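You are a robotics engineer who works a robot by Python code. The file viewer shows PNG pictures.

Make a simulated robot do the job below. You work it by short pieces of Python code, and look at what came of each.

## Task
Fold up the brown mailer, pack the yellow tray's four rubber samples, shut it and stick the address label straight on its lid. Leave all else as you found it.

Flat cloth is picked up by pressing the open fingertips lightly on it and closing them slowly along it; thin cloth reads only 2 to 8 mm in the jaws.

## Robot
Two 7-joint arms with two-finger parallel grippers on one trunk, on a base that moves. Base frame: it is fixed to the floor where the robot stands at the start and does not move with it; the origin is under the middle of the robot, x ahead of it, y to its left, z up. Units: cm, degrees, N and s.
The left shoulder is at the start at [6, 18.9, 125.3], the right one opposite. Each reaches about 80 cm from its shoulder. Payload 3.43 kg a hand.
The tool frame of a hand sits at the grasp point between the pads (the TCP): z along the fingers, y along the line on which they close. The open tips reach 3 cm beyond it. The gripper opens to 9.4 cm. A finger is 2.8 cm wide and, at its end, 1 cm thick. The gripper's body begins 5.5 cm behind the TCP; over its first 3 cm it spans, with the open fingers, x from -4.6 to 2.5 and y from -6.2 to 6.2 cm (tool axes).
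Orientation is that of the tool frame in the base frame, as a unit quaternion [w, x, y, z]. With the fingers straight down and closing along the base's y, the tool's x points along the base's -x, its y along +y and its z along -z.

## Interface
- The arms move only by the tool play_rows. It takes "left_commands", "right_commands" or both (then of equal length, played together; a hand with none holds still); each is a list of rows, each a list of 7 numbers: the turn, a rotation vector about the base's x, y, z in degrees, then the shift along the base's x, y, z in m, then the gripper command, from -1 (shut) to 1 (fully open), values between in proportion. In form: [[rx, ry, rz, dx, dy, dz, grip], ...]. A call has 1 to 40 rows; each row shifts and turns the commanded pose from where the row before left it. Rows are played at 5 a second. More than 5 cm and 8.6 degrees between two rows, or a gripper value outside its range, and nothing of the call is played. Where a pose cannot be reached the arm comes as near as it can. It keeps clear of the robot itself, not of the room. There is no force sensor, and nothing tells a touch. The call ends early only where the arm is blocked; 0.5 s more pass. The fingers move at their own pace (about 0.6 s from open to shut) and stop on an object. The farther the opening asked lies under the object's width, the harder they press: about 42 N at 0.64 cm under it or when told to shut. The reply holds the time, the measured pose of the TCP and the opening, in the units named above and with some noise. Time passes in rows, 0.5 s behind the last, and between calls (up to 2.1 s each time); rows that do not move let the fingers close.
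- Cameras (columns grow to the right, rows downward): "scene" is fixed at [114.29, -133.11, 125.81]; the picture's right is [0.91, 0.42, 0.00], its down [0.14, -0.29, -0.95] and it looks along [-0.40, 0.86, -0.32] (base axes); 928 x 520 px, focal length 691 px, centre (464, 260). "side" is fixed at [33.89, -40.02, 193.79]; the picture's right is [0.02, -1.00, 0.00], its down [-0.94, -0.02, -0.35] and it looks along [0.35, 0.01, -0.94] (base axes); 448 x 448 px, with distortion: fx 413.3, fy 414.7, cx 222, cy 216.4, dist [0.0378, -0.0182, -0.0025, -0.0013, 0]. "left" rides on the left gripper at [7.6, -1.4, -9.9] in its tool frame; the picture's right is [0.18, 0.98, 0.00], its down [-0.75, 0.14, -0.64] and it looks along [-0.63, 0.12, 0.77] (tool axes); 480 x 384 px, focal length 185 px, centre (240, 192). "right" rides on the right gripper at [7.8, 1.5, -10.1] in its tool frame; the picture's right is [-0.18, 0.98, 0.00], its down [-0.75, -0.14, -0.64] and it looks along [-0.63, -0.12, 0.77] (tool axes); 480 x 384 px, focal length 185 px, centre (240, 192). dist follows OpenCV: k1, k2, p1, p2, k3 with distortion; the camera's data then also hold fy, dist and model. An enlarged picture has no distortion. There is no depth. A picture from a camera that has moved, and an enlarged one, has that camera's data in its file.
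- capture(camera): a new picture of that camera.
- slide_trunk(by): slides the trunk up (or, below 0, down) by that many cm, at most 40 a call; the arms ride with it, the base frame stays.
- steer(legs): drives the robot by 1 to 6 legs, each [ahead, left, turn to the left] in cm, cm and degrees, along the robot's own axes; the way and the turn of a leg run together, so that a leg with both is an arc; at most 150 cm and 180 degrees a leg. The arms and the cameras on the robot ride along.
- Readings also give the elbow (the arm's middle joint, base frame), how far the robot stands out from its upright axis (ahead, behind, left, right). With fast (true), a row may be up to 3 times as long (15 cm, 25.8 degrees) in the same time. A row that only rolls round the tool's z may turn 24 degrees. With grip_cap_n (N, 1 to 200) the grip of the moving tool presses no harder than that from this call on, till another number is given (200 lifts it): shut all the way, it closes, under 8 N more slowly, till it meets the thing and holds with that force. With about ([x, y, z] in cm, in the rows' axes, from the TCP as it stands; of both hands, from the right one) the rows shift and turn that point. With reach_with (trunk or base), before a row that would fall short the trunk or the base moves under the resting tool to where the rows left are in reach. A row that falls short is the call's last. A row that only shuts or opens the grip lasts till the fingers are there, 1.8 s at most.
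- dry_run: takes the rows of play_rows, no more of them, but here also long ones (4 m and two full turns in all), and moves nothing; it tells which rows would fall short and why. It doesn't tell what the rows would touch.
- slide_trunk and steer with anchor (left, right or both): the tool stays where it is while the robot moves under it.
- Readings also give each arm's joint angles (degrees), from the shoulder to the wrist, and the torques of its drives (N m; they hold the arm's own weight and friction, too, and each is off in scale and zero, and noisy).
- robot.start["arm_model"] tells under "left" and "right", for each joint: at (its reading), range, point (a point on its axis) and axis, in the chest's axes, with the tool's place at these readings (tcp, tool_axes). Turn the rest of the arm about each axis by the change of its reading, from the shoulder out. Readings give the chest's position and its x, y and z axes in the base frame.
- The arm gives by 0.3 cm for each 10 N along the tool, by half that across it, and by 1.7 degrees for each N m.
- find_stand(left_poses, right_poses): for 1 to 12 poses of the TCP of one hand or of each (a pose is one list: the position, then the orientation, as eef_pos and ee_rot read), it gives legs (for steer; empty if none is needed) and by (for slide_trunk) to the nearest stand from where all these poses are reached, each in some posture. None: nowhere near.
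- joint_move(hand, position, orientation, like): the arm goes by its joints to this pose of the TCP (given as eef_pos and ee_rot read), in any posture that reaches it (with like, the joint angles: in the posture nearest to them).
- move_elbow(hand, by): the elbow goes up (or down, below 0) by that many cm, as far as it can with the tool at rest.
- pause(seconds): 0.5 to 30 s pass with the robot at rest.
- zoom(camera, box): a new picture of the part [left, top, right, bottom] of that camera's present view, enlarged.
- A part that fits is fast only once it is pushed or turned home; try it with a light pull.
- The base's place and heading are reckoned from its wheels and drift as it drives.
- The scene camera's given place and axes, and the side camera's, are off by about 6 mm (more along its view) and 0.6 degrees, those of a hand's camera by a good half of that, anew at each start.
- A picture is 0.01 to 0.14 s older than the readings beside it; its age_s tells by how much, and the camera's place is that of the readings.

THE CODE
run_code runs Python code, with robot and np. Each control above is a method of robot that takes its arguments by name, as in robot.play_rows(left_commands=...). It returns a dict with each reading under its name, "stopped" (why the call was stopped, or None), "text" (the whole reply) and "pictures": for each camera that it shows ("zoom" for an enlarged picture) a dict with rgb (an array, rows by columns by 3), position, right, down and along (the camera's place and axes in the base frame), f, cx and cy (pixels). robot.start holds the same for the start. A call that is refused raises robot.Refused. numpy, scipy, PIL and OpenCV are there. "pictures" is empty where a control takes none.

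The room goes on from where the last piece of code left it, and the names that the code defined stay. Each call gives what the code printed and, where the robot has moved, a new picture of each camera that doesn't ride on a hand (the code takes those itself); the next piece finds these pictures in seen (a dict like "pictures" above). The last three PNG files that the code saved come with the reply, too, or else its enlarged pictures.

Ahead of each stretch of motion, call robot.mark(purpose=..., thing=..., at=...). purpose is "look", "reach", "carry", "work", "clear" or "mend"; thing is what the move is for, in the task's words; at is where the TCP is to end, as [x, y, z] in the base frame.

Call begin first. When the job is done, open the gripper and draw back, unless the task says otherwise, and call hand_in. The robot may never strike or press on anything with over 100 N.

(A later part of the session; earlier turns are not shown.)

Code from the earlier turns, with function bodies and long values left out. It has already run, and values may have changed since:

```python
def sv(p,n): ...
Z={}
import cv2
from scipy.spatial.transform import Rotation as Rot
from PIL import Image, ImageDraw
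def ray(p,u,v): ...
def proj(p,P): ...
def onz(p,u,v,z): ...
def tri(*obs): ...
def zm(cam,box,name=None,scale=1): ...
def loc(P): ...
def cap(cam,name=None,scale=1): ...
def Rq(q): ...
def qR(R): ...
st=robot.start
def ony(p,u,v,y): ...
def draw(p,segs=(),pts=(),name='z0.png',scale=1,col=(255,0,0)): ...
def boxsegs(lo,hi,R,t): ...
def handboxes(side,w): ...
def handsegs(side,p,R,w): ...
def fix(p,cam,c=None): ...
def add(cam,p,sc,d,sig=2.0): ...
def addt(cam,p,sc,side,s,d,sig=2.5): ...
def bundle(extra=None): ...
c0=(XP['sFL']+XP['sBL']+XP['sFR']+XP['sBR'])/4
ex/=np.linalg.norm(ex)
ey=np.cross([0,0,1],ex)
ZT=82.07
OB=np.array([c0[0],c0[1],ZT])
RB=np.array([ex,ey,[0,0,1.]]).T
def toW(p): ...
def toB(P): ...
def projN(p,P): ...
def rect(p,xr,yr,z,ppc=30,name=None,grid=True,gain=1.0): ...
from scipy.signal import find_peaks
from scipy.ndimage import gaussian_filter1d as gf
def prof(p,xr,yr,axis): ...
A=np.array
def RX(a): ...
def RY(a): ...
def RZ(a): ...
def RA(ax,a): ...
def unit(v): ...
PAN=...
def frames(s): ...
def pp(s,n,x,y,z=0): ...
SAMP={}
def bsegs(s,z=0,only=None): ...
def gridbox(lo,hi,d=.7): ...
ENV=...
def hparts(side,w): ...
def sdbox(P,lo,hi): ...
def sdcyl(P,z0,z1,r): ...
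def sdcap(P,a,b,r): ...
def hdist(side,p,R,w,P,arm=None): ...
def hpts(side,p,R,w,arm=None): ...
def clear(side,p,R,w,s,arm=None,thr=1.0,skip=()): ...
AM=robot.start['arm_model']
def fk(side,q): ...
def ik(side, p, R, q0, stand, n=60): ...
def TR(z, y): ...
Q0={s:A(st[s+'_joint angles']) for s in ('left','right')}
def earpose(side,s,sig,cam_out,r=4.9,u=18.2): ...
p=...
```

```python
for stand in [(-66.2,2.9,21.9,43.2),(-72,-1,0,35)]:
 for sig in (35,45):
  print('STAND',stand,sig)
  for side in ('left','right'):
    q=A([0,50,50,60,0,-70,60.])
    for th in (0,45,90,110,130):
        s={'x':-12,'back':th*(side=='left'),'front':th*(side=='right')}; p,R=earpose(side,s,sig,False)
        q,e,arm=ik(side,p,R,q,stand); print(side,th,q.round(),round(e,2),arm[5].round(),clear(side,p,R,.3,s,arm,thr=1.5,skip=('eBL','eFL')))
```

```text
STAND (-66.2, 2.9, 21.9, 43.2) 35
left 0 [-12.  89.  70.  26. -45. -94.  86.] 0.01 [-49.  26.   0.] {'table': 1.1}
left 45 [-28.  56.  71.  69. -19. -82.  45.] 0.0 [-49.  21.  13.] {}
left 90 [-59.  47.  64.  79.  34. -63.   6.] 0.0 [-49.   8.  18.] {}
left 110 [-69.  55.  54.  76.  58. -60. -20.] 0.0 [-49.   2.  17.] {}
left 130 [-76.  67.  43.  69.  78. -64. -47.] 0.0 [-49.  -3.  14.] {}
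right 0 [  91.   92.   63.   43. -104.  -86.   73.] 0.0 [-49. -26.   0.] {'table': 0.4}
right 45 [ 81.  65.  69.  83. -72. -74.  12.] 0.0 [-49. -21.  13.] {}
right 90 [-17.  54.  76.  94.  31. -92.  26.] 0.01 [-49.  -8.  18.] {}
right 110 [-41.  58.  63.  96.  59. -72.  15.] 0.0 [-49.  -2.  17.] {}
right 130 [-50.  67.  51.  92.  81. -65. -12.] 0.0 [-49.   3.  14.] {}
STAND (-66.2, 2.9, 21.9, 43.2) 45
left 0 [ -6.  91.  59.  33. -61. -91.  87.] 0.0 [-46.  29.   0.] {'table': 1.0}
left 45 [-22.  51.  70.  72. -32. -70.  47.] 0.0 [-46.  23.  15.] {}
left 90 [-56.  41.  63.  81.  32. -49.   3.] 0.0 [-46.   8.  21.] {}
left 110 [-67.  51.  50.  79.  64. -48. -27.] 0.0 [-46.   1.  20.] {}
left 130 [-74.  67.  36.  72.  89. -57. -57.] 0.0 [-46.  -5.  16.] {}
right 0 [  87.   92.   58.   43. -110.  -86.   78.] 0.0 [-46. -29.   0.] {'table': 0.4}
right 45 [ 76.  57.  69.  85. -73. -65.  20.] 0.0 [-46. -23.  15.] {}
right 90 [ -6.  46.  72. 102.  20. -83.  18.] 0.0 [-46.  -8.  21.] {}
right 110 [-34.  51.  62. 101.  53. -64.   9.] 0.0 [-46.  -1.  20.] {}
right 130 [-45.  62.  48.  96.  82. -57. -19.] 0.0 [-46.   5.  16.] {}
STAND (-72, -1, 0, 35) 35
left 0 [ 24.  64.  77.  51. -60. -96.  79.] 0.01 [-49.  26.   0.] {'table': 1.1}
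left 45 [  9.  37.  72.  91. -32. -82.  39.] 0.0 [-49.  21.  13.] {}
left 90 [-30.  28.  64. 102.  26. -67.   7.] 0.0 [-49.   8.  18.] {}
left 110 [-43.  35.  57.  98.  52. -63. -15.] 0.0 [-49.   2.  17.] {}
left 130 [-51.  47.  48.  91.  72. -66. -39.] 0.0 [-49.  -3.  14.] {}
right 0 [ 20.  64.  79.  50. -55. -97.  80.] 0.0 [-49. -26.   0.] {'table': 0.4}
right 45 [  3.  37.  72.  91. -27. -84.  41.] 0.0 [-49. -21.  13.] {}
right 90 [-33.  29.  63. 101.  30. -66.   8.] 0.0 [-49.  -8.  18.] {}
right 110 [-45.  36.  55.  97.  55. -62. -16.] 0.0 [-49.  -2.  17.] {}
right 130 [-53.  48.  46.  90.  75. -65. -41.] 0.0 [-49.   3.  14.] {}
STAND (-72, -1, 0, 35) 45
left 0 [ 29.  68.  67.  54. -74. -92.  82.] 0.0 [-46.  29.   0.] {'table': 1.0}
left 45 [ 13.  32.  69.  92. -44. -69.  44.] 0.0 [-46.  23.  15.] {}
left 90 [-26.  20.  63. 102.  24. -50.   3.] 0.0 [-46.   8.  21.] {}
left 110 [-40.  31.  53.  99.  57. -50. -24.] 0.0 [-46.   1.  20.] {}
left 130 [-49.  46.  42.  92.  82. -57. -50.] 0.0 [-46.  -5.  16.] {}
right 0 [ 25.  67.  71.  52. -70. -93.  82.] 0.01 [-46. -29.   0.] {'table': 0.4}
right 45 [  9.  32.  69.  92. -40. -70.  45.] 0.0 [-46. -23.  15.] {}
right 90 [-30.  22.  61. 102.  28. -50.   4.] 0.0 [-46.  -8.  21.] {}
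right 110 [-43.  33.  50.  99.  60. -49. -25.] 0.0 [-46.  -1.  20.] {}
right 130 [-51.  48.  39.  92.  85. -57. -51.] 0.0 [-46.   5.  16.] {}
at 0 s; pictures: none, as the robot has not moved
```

```python
from scipy.interpolate import PchipInterpolator, CubicSpline
from scipy.spatial.transform import RotationSpline, Slerp
ODO=np.zeros(4)  # B_true = RZ(ODO[3]) @ B_reported + ODO[:3]
def r2B(P,R=None):
    Q=RZ(ODO[3]); p=Q@(RB.T@(A(P,float)-OB))+ODO[:3]
    return p if R is None else (p,Q@RB.T@R)
def B2r(p,R=None):
    Q=RZ(ODO[3]); P=OB+RB@(Q.T@(A(p,float)-ODO[:3]))
    return P if R is None else (P,RB@Q.T@R)
def PB(p,cam,c=None):
    q=fix(p,cam,c); M=A([q['right'],q['down'],q['along']]).T
    if cam in('left','right'): q['position'],M=r2B(q['position'],M)
    else: q['position']=toB(q['position']); M=RB.T@M
    q['right'],q['down'],q['along']=M.T; q['raw']=p; q['cam']=cam; return q
def shot(cam,box=None):
    return PB(robot.capture(camera=cam)['pictures'][cam] if box is None else robot.zoom(camera=cam,box=[int(b) for b in box])['pictures']['zoom'],cam)
SZ={'scene':(928,520),'side':(448,448),'left':(480,384),'right':(480,384)}
def look(cam,P,span):
    f=shot(cam); u,v=proj(f,P); w,h=SZ[cam]; d=np.linalg.norm(A(P)-f['position']); bw=min(w,max(w/6,f['f']*span/d)); bh=bw*h/w
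    l=np.clip(u-bw/2,0,w-bw); t=np.clip(v-bh/2,0,h-bh); return shot(cam,[l,t,l+bw,t+bh])
def show(p,name,segs=(),pts=(),gain=1.3,scale=None):
    im=Image.fromarray(np.clip(np.asarray(p['rgb'])*gain,0,255).astype(np.uint8)); scale=scale or (1 if im.width>900 else 2)
    if scale!=1: im=im.resize((im.width*scale,im.height*scale),Image.LANCZOS)
    d=ImageDraw.Draw(im); f=lambda P: tuple(proj(p,P)*scale-.5); ok=lambda P: (A(P)-p['position'])@p['along']>1
    for s in segs:
        if ok(s[0]) and ok(s[1]): d.line([f(s[0]),f(s[1])],fill=s[2] if len(s)>2 else (0,255,255),width=1)
    for P in pts:
        if ok(P): u,v=f(P); d.ellipse([u-3,v-3,u+3,v+3],outline=(255,0,0))
    im.save(name)
def bseg(s,z=0,only=None):
    F=frames(s); out=[]
    for n,(poly,*_) in PAN.items():
        if only and n not in only: continue
        R,t=F[n]; V=[R@A([x,y,z])+t for x,y in poly]; out+=[(V[i],V[(i+1)%len(V)]) for i in range(len(V))]
    return out
LAST=dict(st); CMD={}; GR={'left':9.4,'right':9.4}
def meas(side): return r2B(LAST[side+'_eef_pos'],Rq(LAST[side+'_ee_rot']))
def sync(*sides):
    for s in sides or ('left','right'): CMD[s]=(A(LAST[s+'_eef_pos'],float),Rq(LAST[s+'_ee_rot']))
def cmd(side): return r2B(*CMD[side])
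def stand():
    p,R=r2B(LAST['chest position'],A(LAST['chest axes']).T); return (p[0],p[1],np.degrees(np.arctan2(R[1,0],R[0,0])),p[2])
def upd(r):
    LAST.update({k:v for k,v in r.items() if k!='pictures'})
    if r.get('stopped'): print('STOPPED:',r['stopped'])
    return r
def rep():
    for s in ('left','right'):
        p,R=meas(s); c,C=cmd(s); print(s,'tcp',p,'err',p-c,'rot err',np.degrees(Rot.from_matrix(R@C.T).as_rotvec()).round(1),'w',LAST[s+'_gripper_width'],'q',A(LAST[s+'_joint angles']).round(),'tq',A(LAST[s+'_joint torques']))
    print('t',LAST['clock'],'stand',A(stand()))
def mkrows(side,path):
    P,R=CMD[side]; rows=[]
    for p,Q,w in path:
        p,Q=B2r(p,Q); rows.append([*map(float,np.degrees(Rot.from_matrix(Q@R.T).as_rotvec())),*map(float,(p-P)/100),float(np.clip(w/4.7-1,-1,1))]); P,R=p,Q
    return rows
def play(left=None,right=None,**kw):
    paths={s:list(p) for s,p in(('left',left),('right',right)) if p}; n=max(map(len,paths.values()))
    for s in paths: paths[s]+=[paths[s][-1]]*(n-len(paths[s]))
    k=int(np.ceil(n/40)); m=int(np.ceil(n/k))
    for i in range(0,n,m):
        r=upd(robot.play_rows(**{s+'_commands':mkrows(s,p[i:i+m]) for s,p in paths.items()},**kw))
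        if r.get('stopped'): print(r['text']); sync(*paths); rep(); raise RuntimeError('stopped')
        for s,p in paths.items(): l=p[i:i+m][-1]; CMD[s]=B2r(l[0],l[1]); GR[s]=l[2]
    return r
def dry(left=None,right=None):
    paths={s:list(p) for s,p in(('left',left),('right',right)) if p}; n=max(map(len,paths.values()))
    for s in paths: paths[s]+=[paths[s][-1]]*(n-len(paths[s]))
    idx=np.unique(np.round(np.linspace(0,n-1,min(n,40))).astype(int))
    r=robot.dry_run(**{s+'_commands':mkrows(s,[p[i] for i in idx]) for s,p in paths.items()}); print('dry:',r['text'][:600]); return r
def spline(way,v=3.5,wv=7.5,start=None,n=None,ease=True):
    # way: list of (p,R,w), first is the start; v cm per row, wv deg per row
    P=A([w[0] for w in way],float); Rs=Rot.from_matrix([w[1] for w in way]); Wd=A([w[2] for w in way],float)
    d=[max(np.linalg.norm(P[i+1]-P[i])/v,np.degrees((Rs[i+1]*Rs[i].inv()).magnitude())/wv,abs(Wd[i+1]-Wd[i])/3.5,.05) for i in range(len(way)-1)]
    T=np.r_[0,np.cumsum(d)]; fp=PchipInterpolator(T,P); fw=PchipInterpolator(T,Wd)
    q=Rs.as_quat()
    for i in range(1,len(q)):
        if q[i]@q[i-1]<0: q[i]*=-1
    fq=PchipInterpolator(T,q); t=np.linspace(0,T[-1],600); Pp=fp(t); Rr=Rot.from_quat(fq(t))
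    c=np.maximum.reduce([np.linalg.norm(np.diff(Pp,axis=0),axis=1)/v,np.degrees((Rr[1:]*Rr[:-1].inv()).magnitude())/wv,np.abs(np.diff(fw(t)))/3.5])+1e-9; c=np.r_[0,np.cumsum(c)]
    N=n or int(np.ceil(c[-1]+(1.0 if ease and c[-1]>2 else 0))); sp=np.ones(N)
    if ease and N>3: sp[0]=.55; sp[-1]=.45
    tt=np.interp(np.cumsum(sp)/sp.sum()*c[-1],c,t)
    return [(fp(x),Rot.from_quat(fq(x)).as_matrix(),float(fw(x))) for x in tt]
def here(side): return (*cmd(side),GR[side])
def mark(purpose,thing,p): robot.mark(purpose=purpose,thing=thing,at=[round(float(x),1) for x in B2r(p)])
def check(paths,S,thr=1.0,skip=(),every=1,std=None,q0=None):
    std=std or stand(); n=max(map(len,paths.values())); q=q0 or {s:A(LAST[s+'_joint angles']) for s in('left','right')}; q=dict(q); prev=None
    for i in sorted(set(range(0,n,every))|{n-1}):
        s=S(i) if callable(S) else S[min(i,len(S)-1)] if isinstance(S,list) else S; H={}; msg=[]
        for side in ('left','right'):
            p,R,w=paths[side][min(i,len(paths[side])-1)] if side in paths else here(side)
            q[side],e,arm=ik(side,p,R,q[side],std); H[side]=(p,R,w,arm)
            if side in paths:
                c=clear(side,p,R,w,s,arm,thr,skip)
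                if c or e>.2: msg.append((side,c)+((('IK',round(e,1),q[side].round().tolist()),) if e>.2 else ()))
        dd=hdist('left',*H['left'][:3],hpts('right',*H['right']),H['left'][3]); k=min(dd,key=dd.get)
        if dd[k]<2.5: msg.append(('hands',k,round(float(dd[k]),1)))
        if msg and str(msg)!=prev: print(i,msg)
        prev=str(msg)
    print('n',n,'end q',{s:q[s].round().tolist() for s in paths}); return q
def drive(X,Y,h):
    x,y,a,_=stand(); x0=r2B([*LAST['robot x, y, heading'][:2],0]); return arcleg((x0[0],x0[1],a),(X,Y,h))
def arcleg(a,b):
    d=RZ(-a[2])[:2,:2]@A([b[0]-a[0],b[1]-a[1]]); th=np.radians(b[2]-a[2])
    if abs(th)>1e-4:
        V=A([[np.sin(th),-(1-np.cos(th))],[1-np.cos(th),np.sin(th)]])/th; d=np.linalg.solve(V,d)
    return [float(d[0]),float(d[1]),float(b[2]-a[2])]
sync(); rep()
leg=drive(-73,-1,0); print(leg)
robot.mark(purpose='reach',thing='brown mailer',at=[round(float(x),1) for x in B2r([-30,-8.4,21.8])])
r=upd(robot.steer(legs=[leg])); print(r['text']); sync(); rep()
```

```text
left tcp [-22.9   12.57  21.83] err [0. 0. 0.] rot err [0. 0. 0.] w 9.4 q [-35.  41.  16.  84.   0.  39.  35.] tq [ -0.86 -15.27  -8.36  -4.21   0.24  -0.11  -0.11]
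right tcp [-30.07 -39.43  22.37] err [0. 0. 0.] rot err [0. 0. 0.] w 9.43 q [ 72.  16.  39.  96.   0.  30. -72.] tq [ -0.08 -10.27  -8.49  -3.1   -0.05  -0.02   0.01]
t 0.0 stand [-65.66   3.    21.87  43.21]
[-8.079010150918485, -2.893838363417261, -21.868279806375313]
clock: 2.0
left_eef_pos: [28.88, -24.38, 103.86]
left_ee_rot: [0.001, 0.191, 0.982, 0.001]
left_gripper_width: 9.4
left_joint angles: [-34.9, 41.0, 15.6, 84.1, 0.0, 39.2, 34.9]
left_joint torques: [0.09, -14.68, -8.91, -4.9, 0.29, -0.15, -0.15]
left_elbow: [18.3, -7.62, 143.0]
right_eef_pos: [-12.25, -56.8, 104.35]
right_ee_rot: [-0.001, 0.19, 0.982, 0.001]
right_gripper_width: 9.43
right_joint angles: [71.6, 15.7, 39.0, 95.6, -0.1, 29.7, -71.5]
right_joint torques: [-0.6, -10.84, -8.14, -2.87, -0.16, -0.08, 0.05]
right_elbow: [-11.36, -40.31, 146.86]
trunk travel left (down, up): [-82.5, 16.5]
robot x, y, heading: [-8.38, -1.16, -22.0]
stands out: [48.7, 25.8, 27.8, 59.2]
chest position: [-8.46, -1.55, 125.21]
chest axes: [[0.9271, -0.3748, -0.0003], [0.3748, 0.9271, 0.0021], [-0.0005, -0.002, 1.0]]
left tcp [-30.03  -8.72  21.79] err [0. 0. 0.] rot err [0. 0. 0.] w 9.4 q [-35.  41.  16.  84.   0.  39.  35.] tq [  0.09 -14.68  -8.91  -4.9    0.29  -0.15  -0.15]
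right tcp [-56.13 -54.13  22.28] err [0. 0. 0.] rot err [0. 0. 0.] w 9.43 q [ 72.  16.  39.  96.  -0.  30. -72.] tq [ -0.6  -10.84  -8.14  -2.87  -0.16  -0.08   0.05]
t 2.0 stand [-73.19  -1.44  -0.14  43.14]
at 2 s; pictures: scene, side
```

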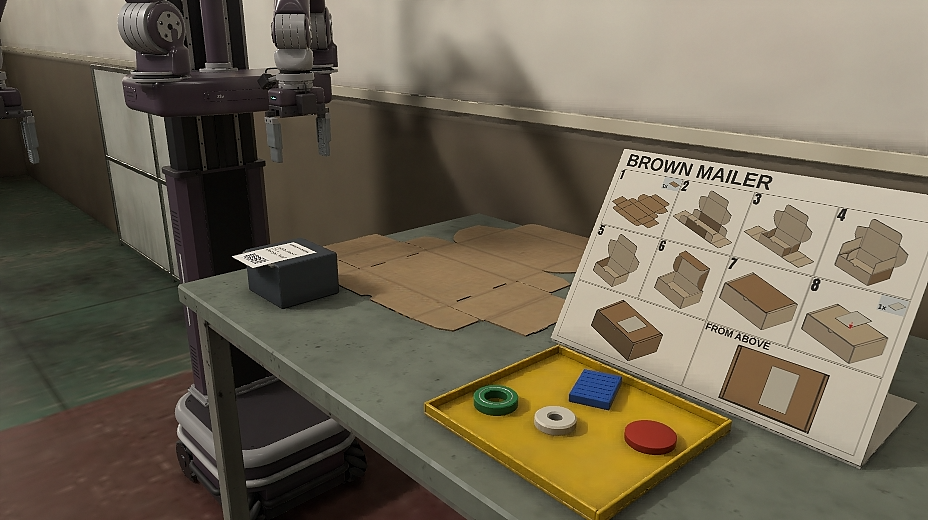

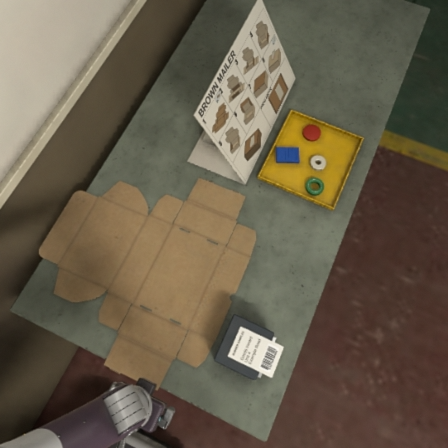

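```python
S={'x':0,'y':0,'yaw':0}
Rpress=TR([np.sin(np.radians(30)),0,-np.cos(np.radians(30))],[0,1,0])
def tipat(P,R,off=(0,0,3)): return A(P,float)-R@A(off,float)
pL=tipat([-10.2,0,0.3],Rpress,(1.4,0,3))
S1={'x':-13}
pR,RR=earpose('right',S1,35,False); print(pR,RR)
pathL=spline([here('left'),(pL+[-1.5,0,4],Rpress,9.4)])
pathR=spline([here('right'),(pR-9*RR[:,2],RR,4.5)])
pathL=spline([here('left'),(pL+[0,0,3],Rpress,9.4)],n=len(pathR))
q=check({'left':pathL,'right':pathR},S)
check({'left':[(pL+[-13,0,0],Rpress,9.4)],'right':pathR[-1:]},S1,thr=2,q0=q)
dry(left=pathL,right=pathR)
p=shot('left'); show(p,'z0.png',bseg(S,.15))
```

```text
[-32.84 -14.18   0.15] [[-0.57  0.    0.82]
 [ 0.82  0.    0.57]
 [ 0.    1.    0.  ]]
9 [('right', {}, ('IK', 0.3, [68.0, 89.0, -11.0, 124.0, 78.0, 55.0, -125.0]))]
10 [('right', {}, ('IK', 3.1, [67.0, 95.0, -12.0, 123.0, 81.0, 55.0, -127.0]))]
11 [('right', {}, ('IK', 6.1, [65.0, 101.0, -12.0, 120.0, 84.0, 55.0, -127.0]))]
12 [('right', {}, ('IK', 9.5, [66.0, 108.0, -12.0, 115.0, 78.0, 55.0, -122.0]))]
13 [('right', {}, ('IK', 12.7, [67.0, 115.0, -12.0, 111.0, 78.0, 55.0, -122.0]))]
14 [('right', {}, ('IK', 11.4, [104.0, 133.0, -13.0, 111.0, 68.0, 55.0, -137.0]))]
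n 15 end q {'left': [-21.0, 73.0, 17.0, 54.0, -54.0, 13.0, 71.0], 'right': [104.0, 133.0, -13.0, 111.0, 68.0, 55.0, -137.0]}
0 [('left', {'base:f+': 0.1, 'oL:f+': 1.9, 'table': 0.3}), ('right', {}, ('IK', 11.1, [108.0, 136.0, -13.0, 110.0, 67.0, 55.0, -138.0]))]
n 1 end q {'left': [-28.0, 42.0, 78.0, 33.0, -91.0, 14.0, 115.0], 'right': [108.0, 136.0, -13.0, 110.0, 67.0, 55.0, -138.0]}
dry: right hand would fall short: row 11, 12, 13, 14, 15 (row 11: joint 3, 6 at its end (1 is at the shoulder); short by 3.1 cm and 8.0 degrees; another posture of the arm reaches the last pose; with reach_with the robot looks for a place from which the rows are in reach)
at 2 s; pictures: scene, side, z0.png
```

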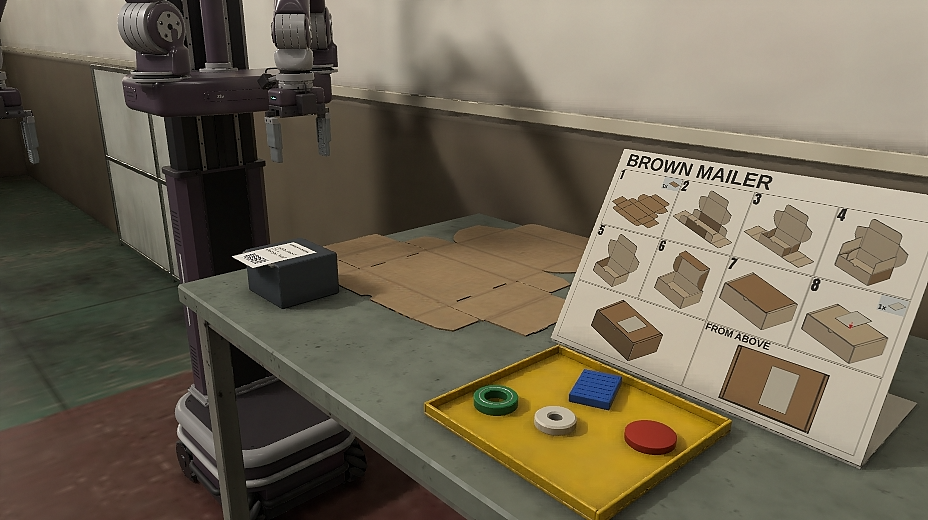

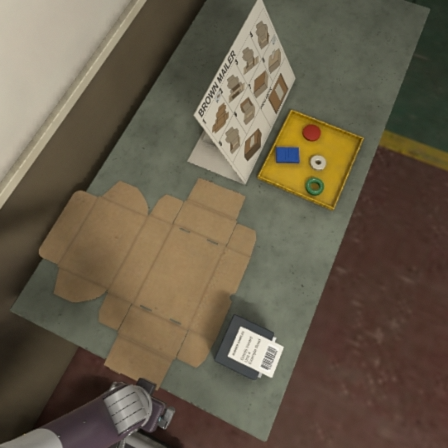

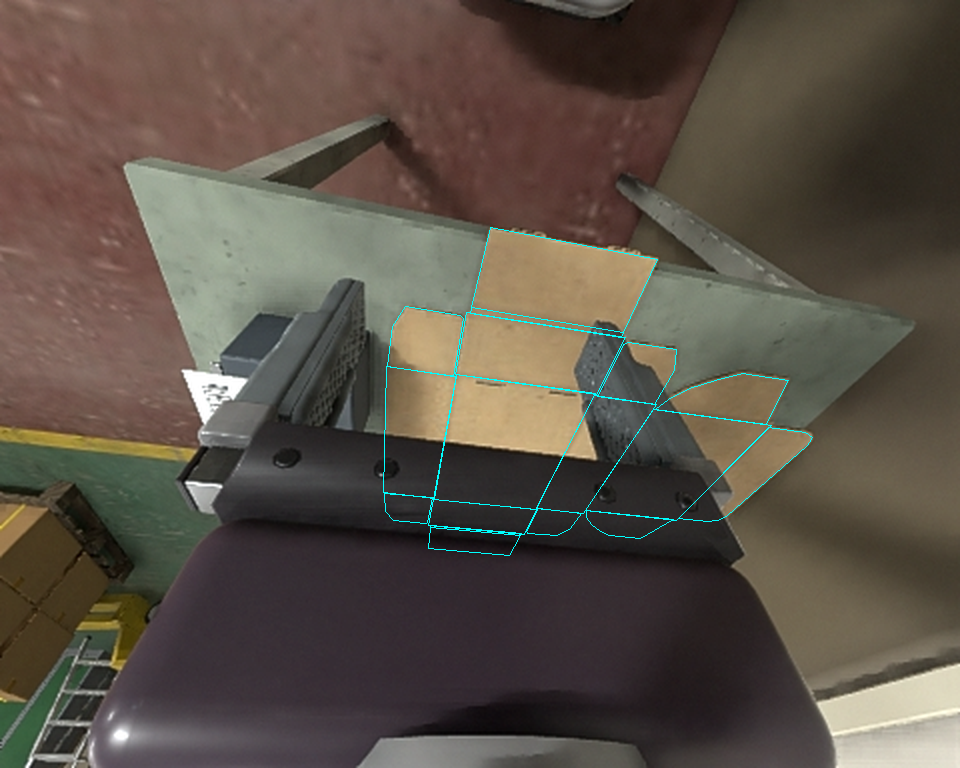

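```python
a=np.radians(20); Rpress=TR([np.sin(a),0,-np.cos(a)],[0,1,0])
pL=tipat([-10.4,1.8,0.3],Rpress,(1.4,0,3))
pathL=spline([here('left'),(pL+[0,0,2.5],Rpress,9.4)])
q=check({'left':pathL},S)
check({'left':spline([(pL,Rpress,9.4),(pL+[-13,0,0],Rpress,9.4)])},S,thr=0,q0=q)
r=dry(left=pathL+spline([(pL,Rpress,9.4),(pL+[-13,0,0],Rpress,9.4)]))
if 'short' not in r['text']:
    mark('reach','brown mailer',pathL[-1][0]); play(left=pathL); rep()
    Lp=shot('left'); show(Lp,'z0.png',bseg(S,.15))
    Sp=look('scene',[-10,0,3],30); show(Sp,'z1.png',bseg(S,.15))
    Dp=look('side',[-14,0,3],36); show(Dp,'z2.png',bseg(S,.15)); st1=dict(LAST)
```

```text
n 9 end q {'left': [-17.0, 82.0, 3.0, 52.0, -15.0, 24.0, 30.0]}
n 5 end q {'left': [-23.0, 49.0, 55.0, 53.0, -59.0, 9.0, 80.0]}
dry: every row is in reach
left tcp [-9.92  1.94  6.18] err [0.19 0.14 0.08] rot err [-0.1 -0.2 -0. ] w 9.4 q [-17.  79.  10.  48. -14.  24.  29.] tq [ -0.51 -18.43  -8.84  -4.97   0.14  -0.69  -0.15]
right tcp [-56.09 -54.24  22.42] err [ 0.04 -0.12  0.14] rot err [0. 0. 0.] w 9.43 q [ 72.  16.  39.  96.   0.  30. -72.] tq [ -0.41 -10.49  -8.64  -3.02  -0.11  -0.05   0.06]
t 4.4 stand [-73.02  -1.46  -0.13  43.16]
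at 4 s; pictures: scene, side, z0.png, z1.png, z2.png
```

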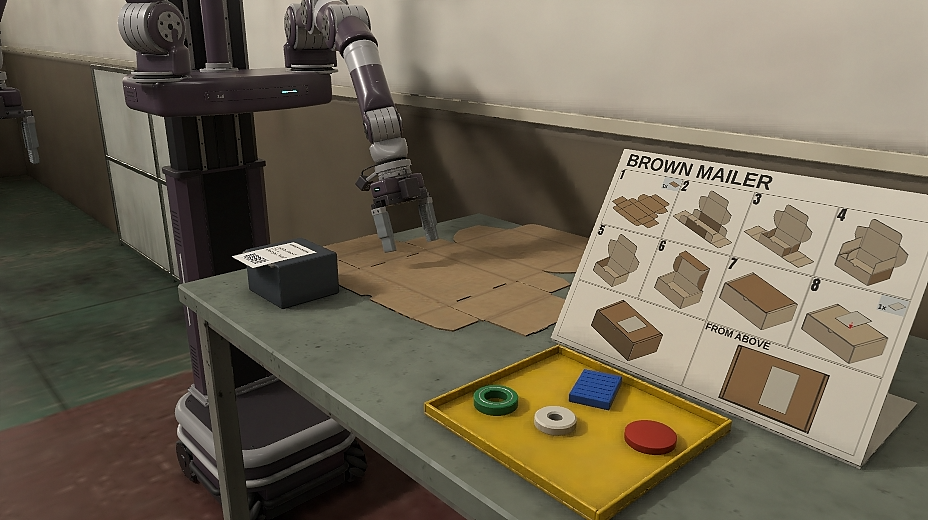

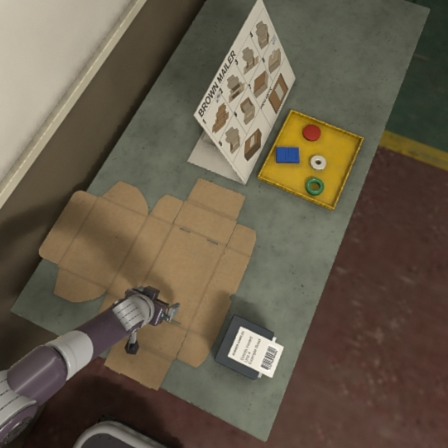

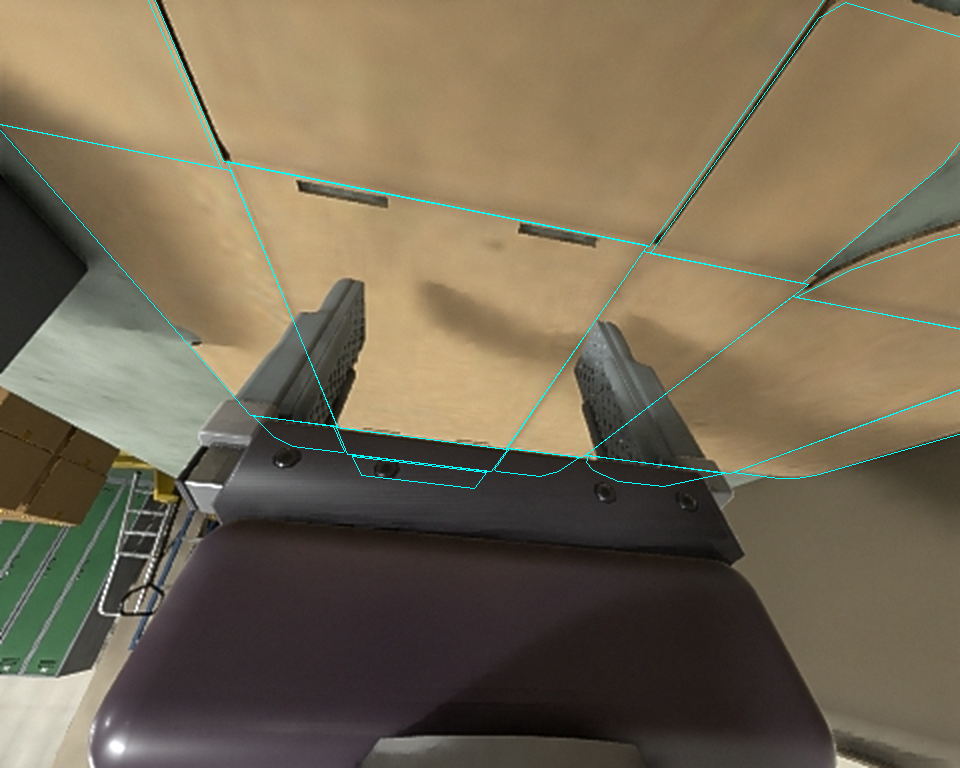

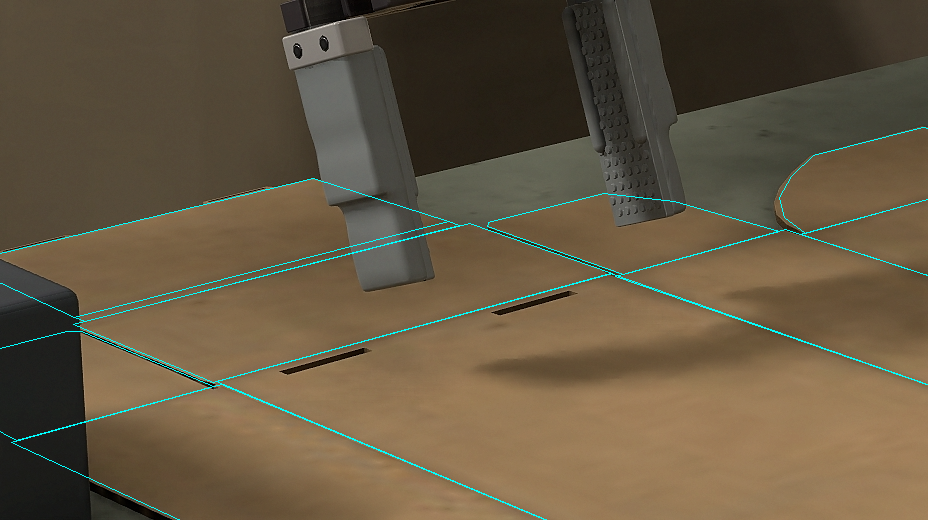

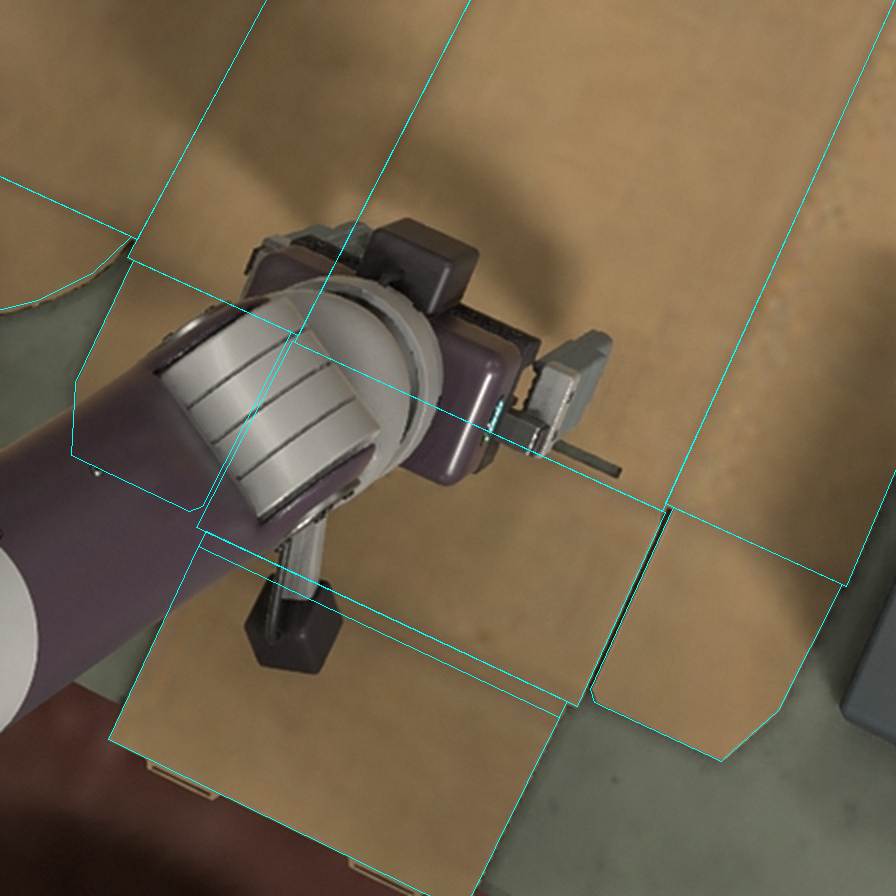

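```python
a1=onz(Lp,342.5/2,193/2,.3); a2=onz(Lp,557/2,235/2,.3); print(a1,a2,np.linalg.norm(a1-a2))
print(onz(Lp,228/2,160/2,.3),onz(Lp,653/2,248/2,.3))
p,R=meas('left'); print([proj(Sp,p+R@[sx*1.37,4.75,2.97]) for sx in (1,-1)],'seen (617,227),(664,217)')
tq0=A(LAST['left_joint torques'])
mark('reach','brown mailer',pL)
play(left=[(pL+[0,0,z],Rpress,9.4) for z in (1.3,.4,-.05,-.22)]); rep()
def force(side,tq0):
    q=A(LAST[side+'_joint angles']); P,Q,pts,axs=fk(side,q); J=np.cross(axs,P-pts)/100
    d=A(LAST[side+'_joint torques'])-tq0; F=-np.linalg.lstsq(J,d,rcond=None)[0]; return RZ(stand()[2])@F
print('force on hand',force('left',tq0))
```

```text
[-12.21  -4.14   0.3 ] [-12.23   4.36   0.3 ] 8.500309839308427
[-12.62  -8.09   0.3 ] [-12.5    8.38   0.3 ]
[array([622.11, 224.78]), array([672.76, 214.27])] seen (617,227),(664,217)
left tcp [-9.92  1.82  3.42] err [0.19 0.02 0.04] rot err [ 0.  -0.2  0.1] w 9.4 q [-17.  85.   8.  43. -14.  24.  29.] tq [ -0.69 -16.67  -8.35  -5.2    0.28  -0.38  -0.05]
right tcp [-56.11 -54.22  22.44] err [ 0.01 -0.09  0.16] rot err [0. 0. 0.] w 9.43 q [ 72.  16.  39.  96.   0.  30. -72.] tq [-0.44 -9.85 -8.44 -3.22 -0.08 -0.04  0.07]
t 5.5 stand [-73.06  -1.44  -0.13  43.17]
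force on hand [-2.95  1.07  4.6 ]
at 5 s; pictures: scene, side
```

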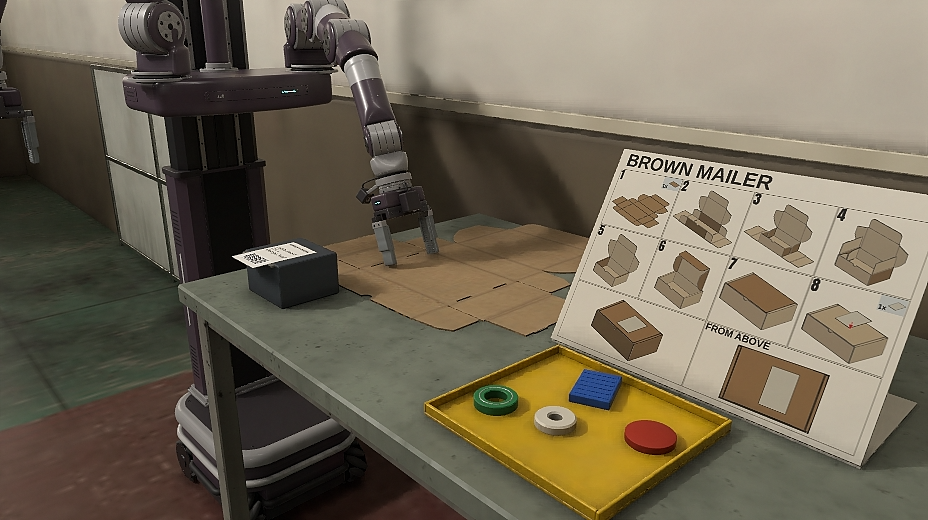

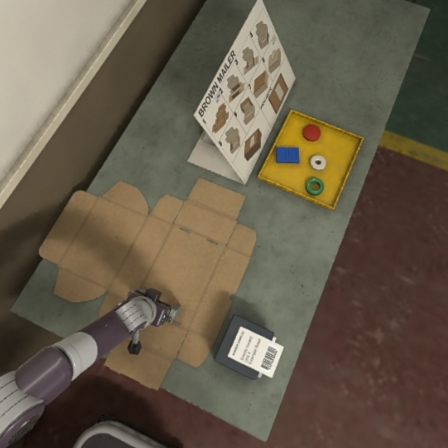

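```python
Sp=look('scene',[-10,0,1],22); show(Sp,'z1.png')
Lp=shot('left',[120,80,360,272]); show(Lp,'z0.png')
r=robot.capture(camera='left'); print([k for k in r if k!='pictures'])
T=[];Pz=[]
for i in range(8):
    r=robot.capture(camera='left')
    if 'left_joint torques' in r: T.append(r['left_joint torques']); Pz.append(r['left_eef_pos'])
print(A(T),A(Pz),r.get('clock'))
```

```text
['stopped', 'text', 'taken']
[] [] None
at 5 s; pictures: z1.png, z0.png
```

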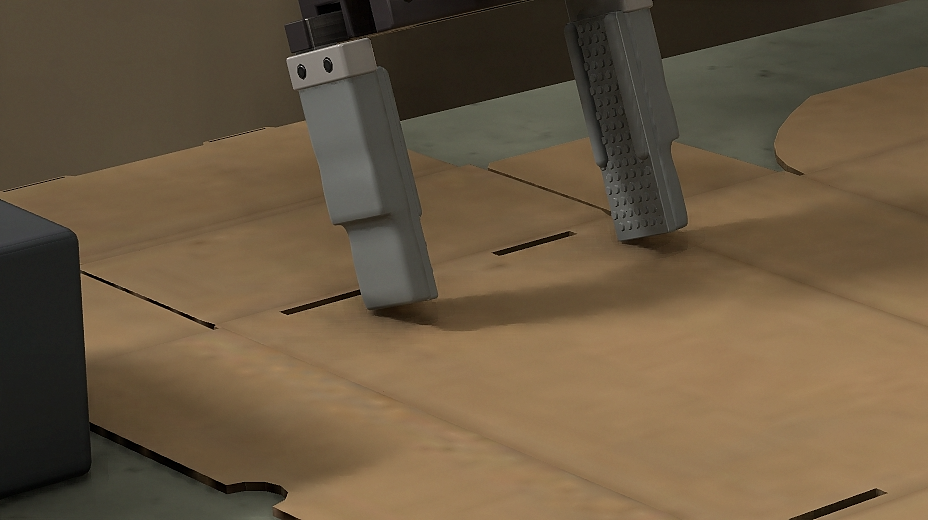

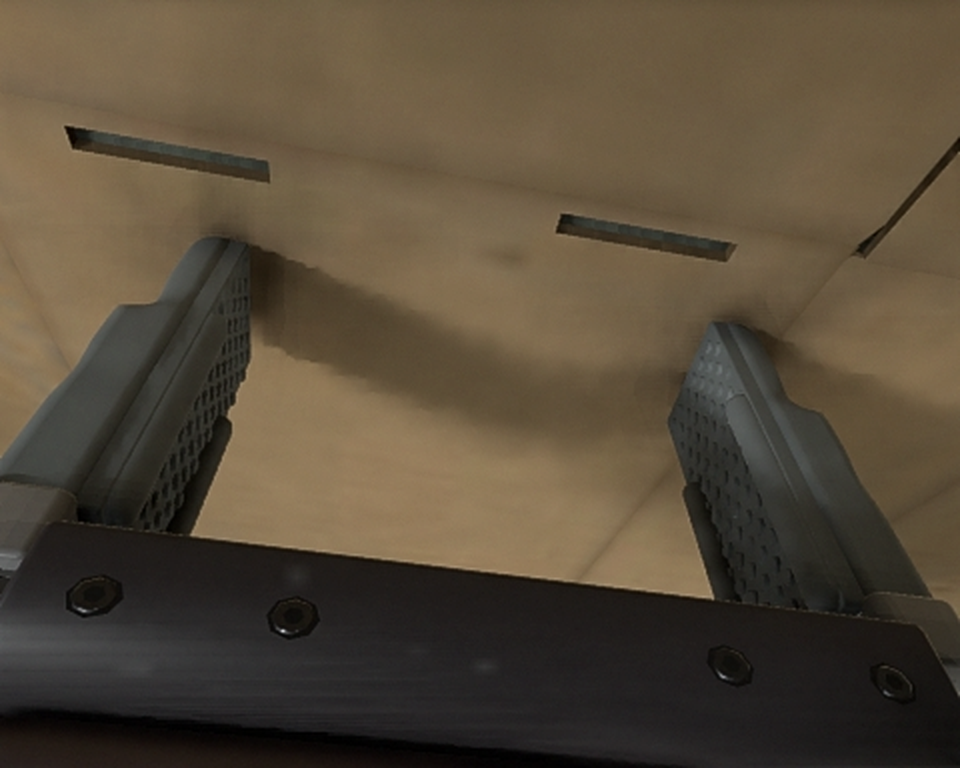

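```python
pD=pL+[0,0,-.4]
mark('work','brown mailer',pD+[-13,0,0])
play(left=[(pD+[x,0,0],Rpress,9.4) for x in (0,-.7,-2,-3.3,-4)]); rep(); print('force on hand',force('left',tq0))
Dp=look('side',[-2,5,0],66); show(Dp,'z2.png',bseg({'x':-4},.15))
```

```text
left tcp [-13.76   1.67   3.51] err [ 0.35 -0.13  0.31] rot err [ 0.4 -0.6 -0.1] w 9.4 q [-19.  74.  19.  53. -26.  16.  42.] tq [ -1.22 -12.25  -4.98  -1.13   0.53   0.29   0.01]
right tcp [-56.07 -54.24  22.41] err [ 0.05 -0.11  0.13] rot err [0. 0. 0.] w 9.43 q [ 72.  16.  39.  96.  -0.  30. -72.] tq [  0.   -10.73  -8.53  -2.82  -0.07  -0.08   0.01]
t 6.9 stand [-73.05  -1.46  -0.13  43.16]
force on hand [3.58 0.29 8.09]
at 7 s; pictures: scene, side, z2.png
```

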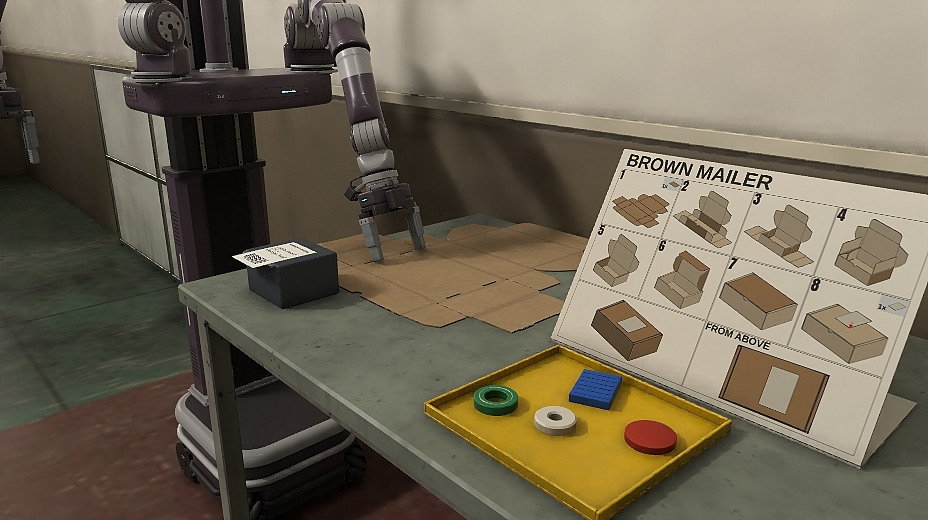

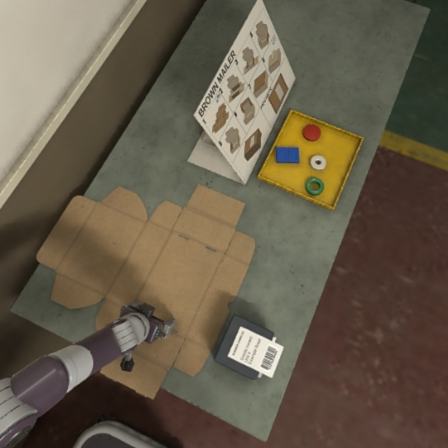

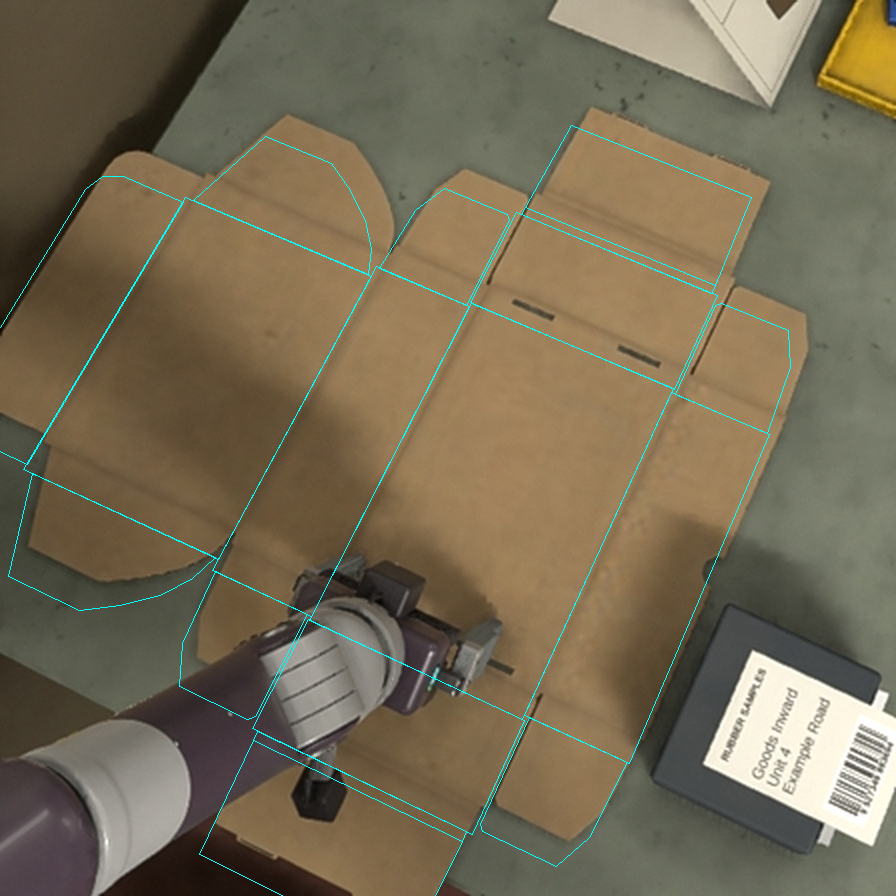

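```python
Sp=look('scene',[-14,0,1],22); show(Sp,'z1.png')
Lp=shot('left',[120,80,360,272]); show(Lp,'z0.png')
print([onz(Dp,u/2,v/2,.3) for u,v in [(533,309),(638,356),(590,106),(770,181),(572,841),(290,114)]])
```

```text
[array([9.96, 3.85, 0.3 ]), array([ 9.78, -4.74,  0.3 ]), array([26.7 ,  6.96,  0.3 ]), array([26.46, -8.26,  0.3 ]), array([-22.09, -14.35,   0.3 ]), array([16.76, 27.98,  0.3 ])]
at 7 s; pictures: z1.png, z0.png
```

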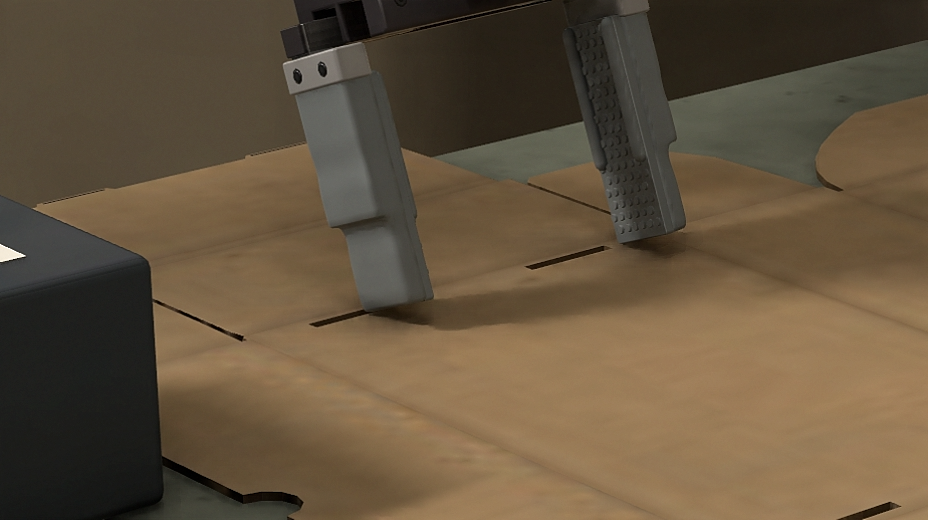

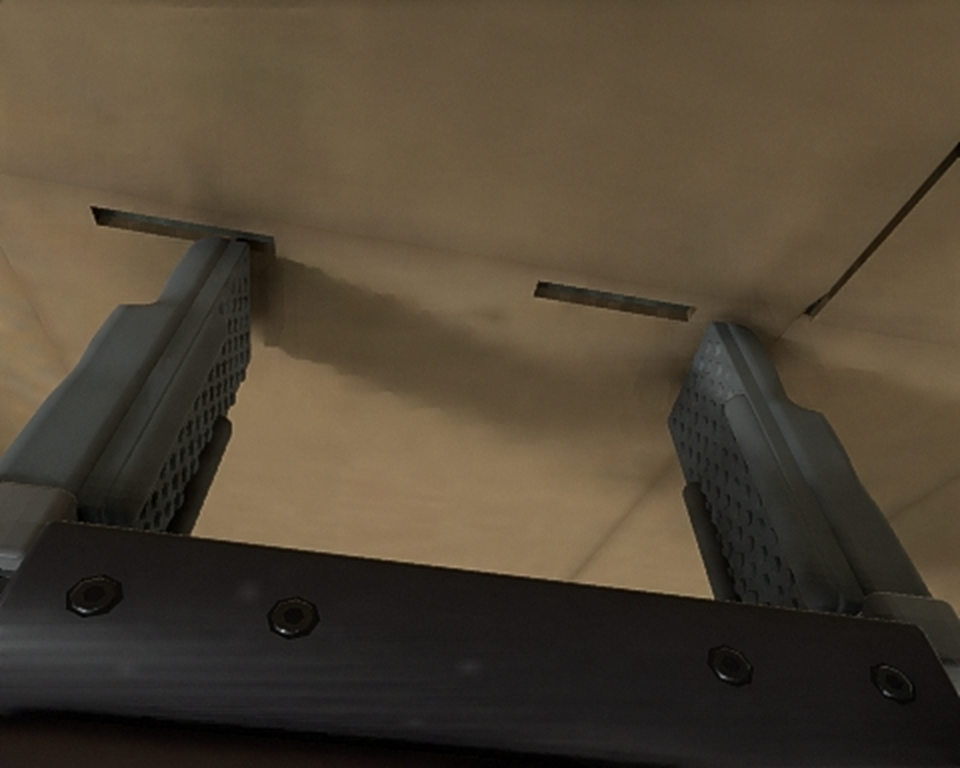

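```python
play(left=[(pD+[x,0,-.05],Rpress,9.4) for x in (-4.5,-5.5,-6.6,-7.7,-8.5)]); rep(); print('force on hand',force('left',tq0))
Dp=look('side',[-4,5,0],66); show(Dp,'z2.png',bseg({'x':-6.5,'y':-.15,'yaw':-1.3},.15))
Lp=shot('left',[120,80,360,272]); show(Lp,'z0.png')
```

```text
left tcp [-18.26   1.81   3.61] err [0.35 0.01 0.46] rot err [ 0.4 -0.5 -0.3] w 9.4 q [-21.  61.  38.  54. -42.  11.  61.] tq [ -1.2  -12.13  -4.7   -0.53   0.52  -0.13   0.09]
right tcp [-56.09 -54.22  22.43] err [ 0.04 -0.09  0.15] rot err [0. 0. 0.] w 9.43 q [ 72.  16.  39.  96.  -0.  30. -72.] tq [ -0.3  -10.36  -8.6   -2.95  -0.01  -0.04   0.05]
t 8.2 stand [-73.08  -1.45  -0.13  43.16]
force on hand [4.62 0.04 8.22]
at 8 s; pictures: scene, side, z2.png, z0.png
```

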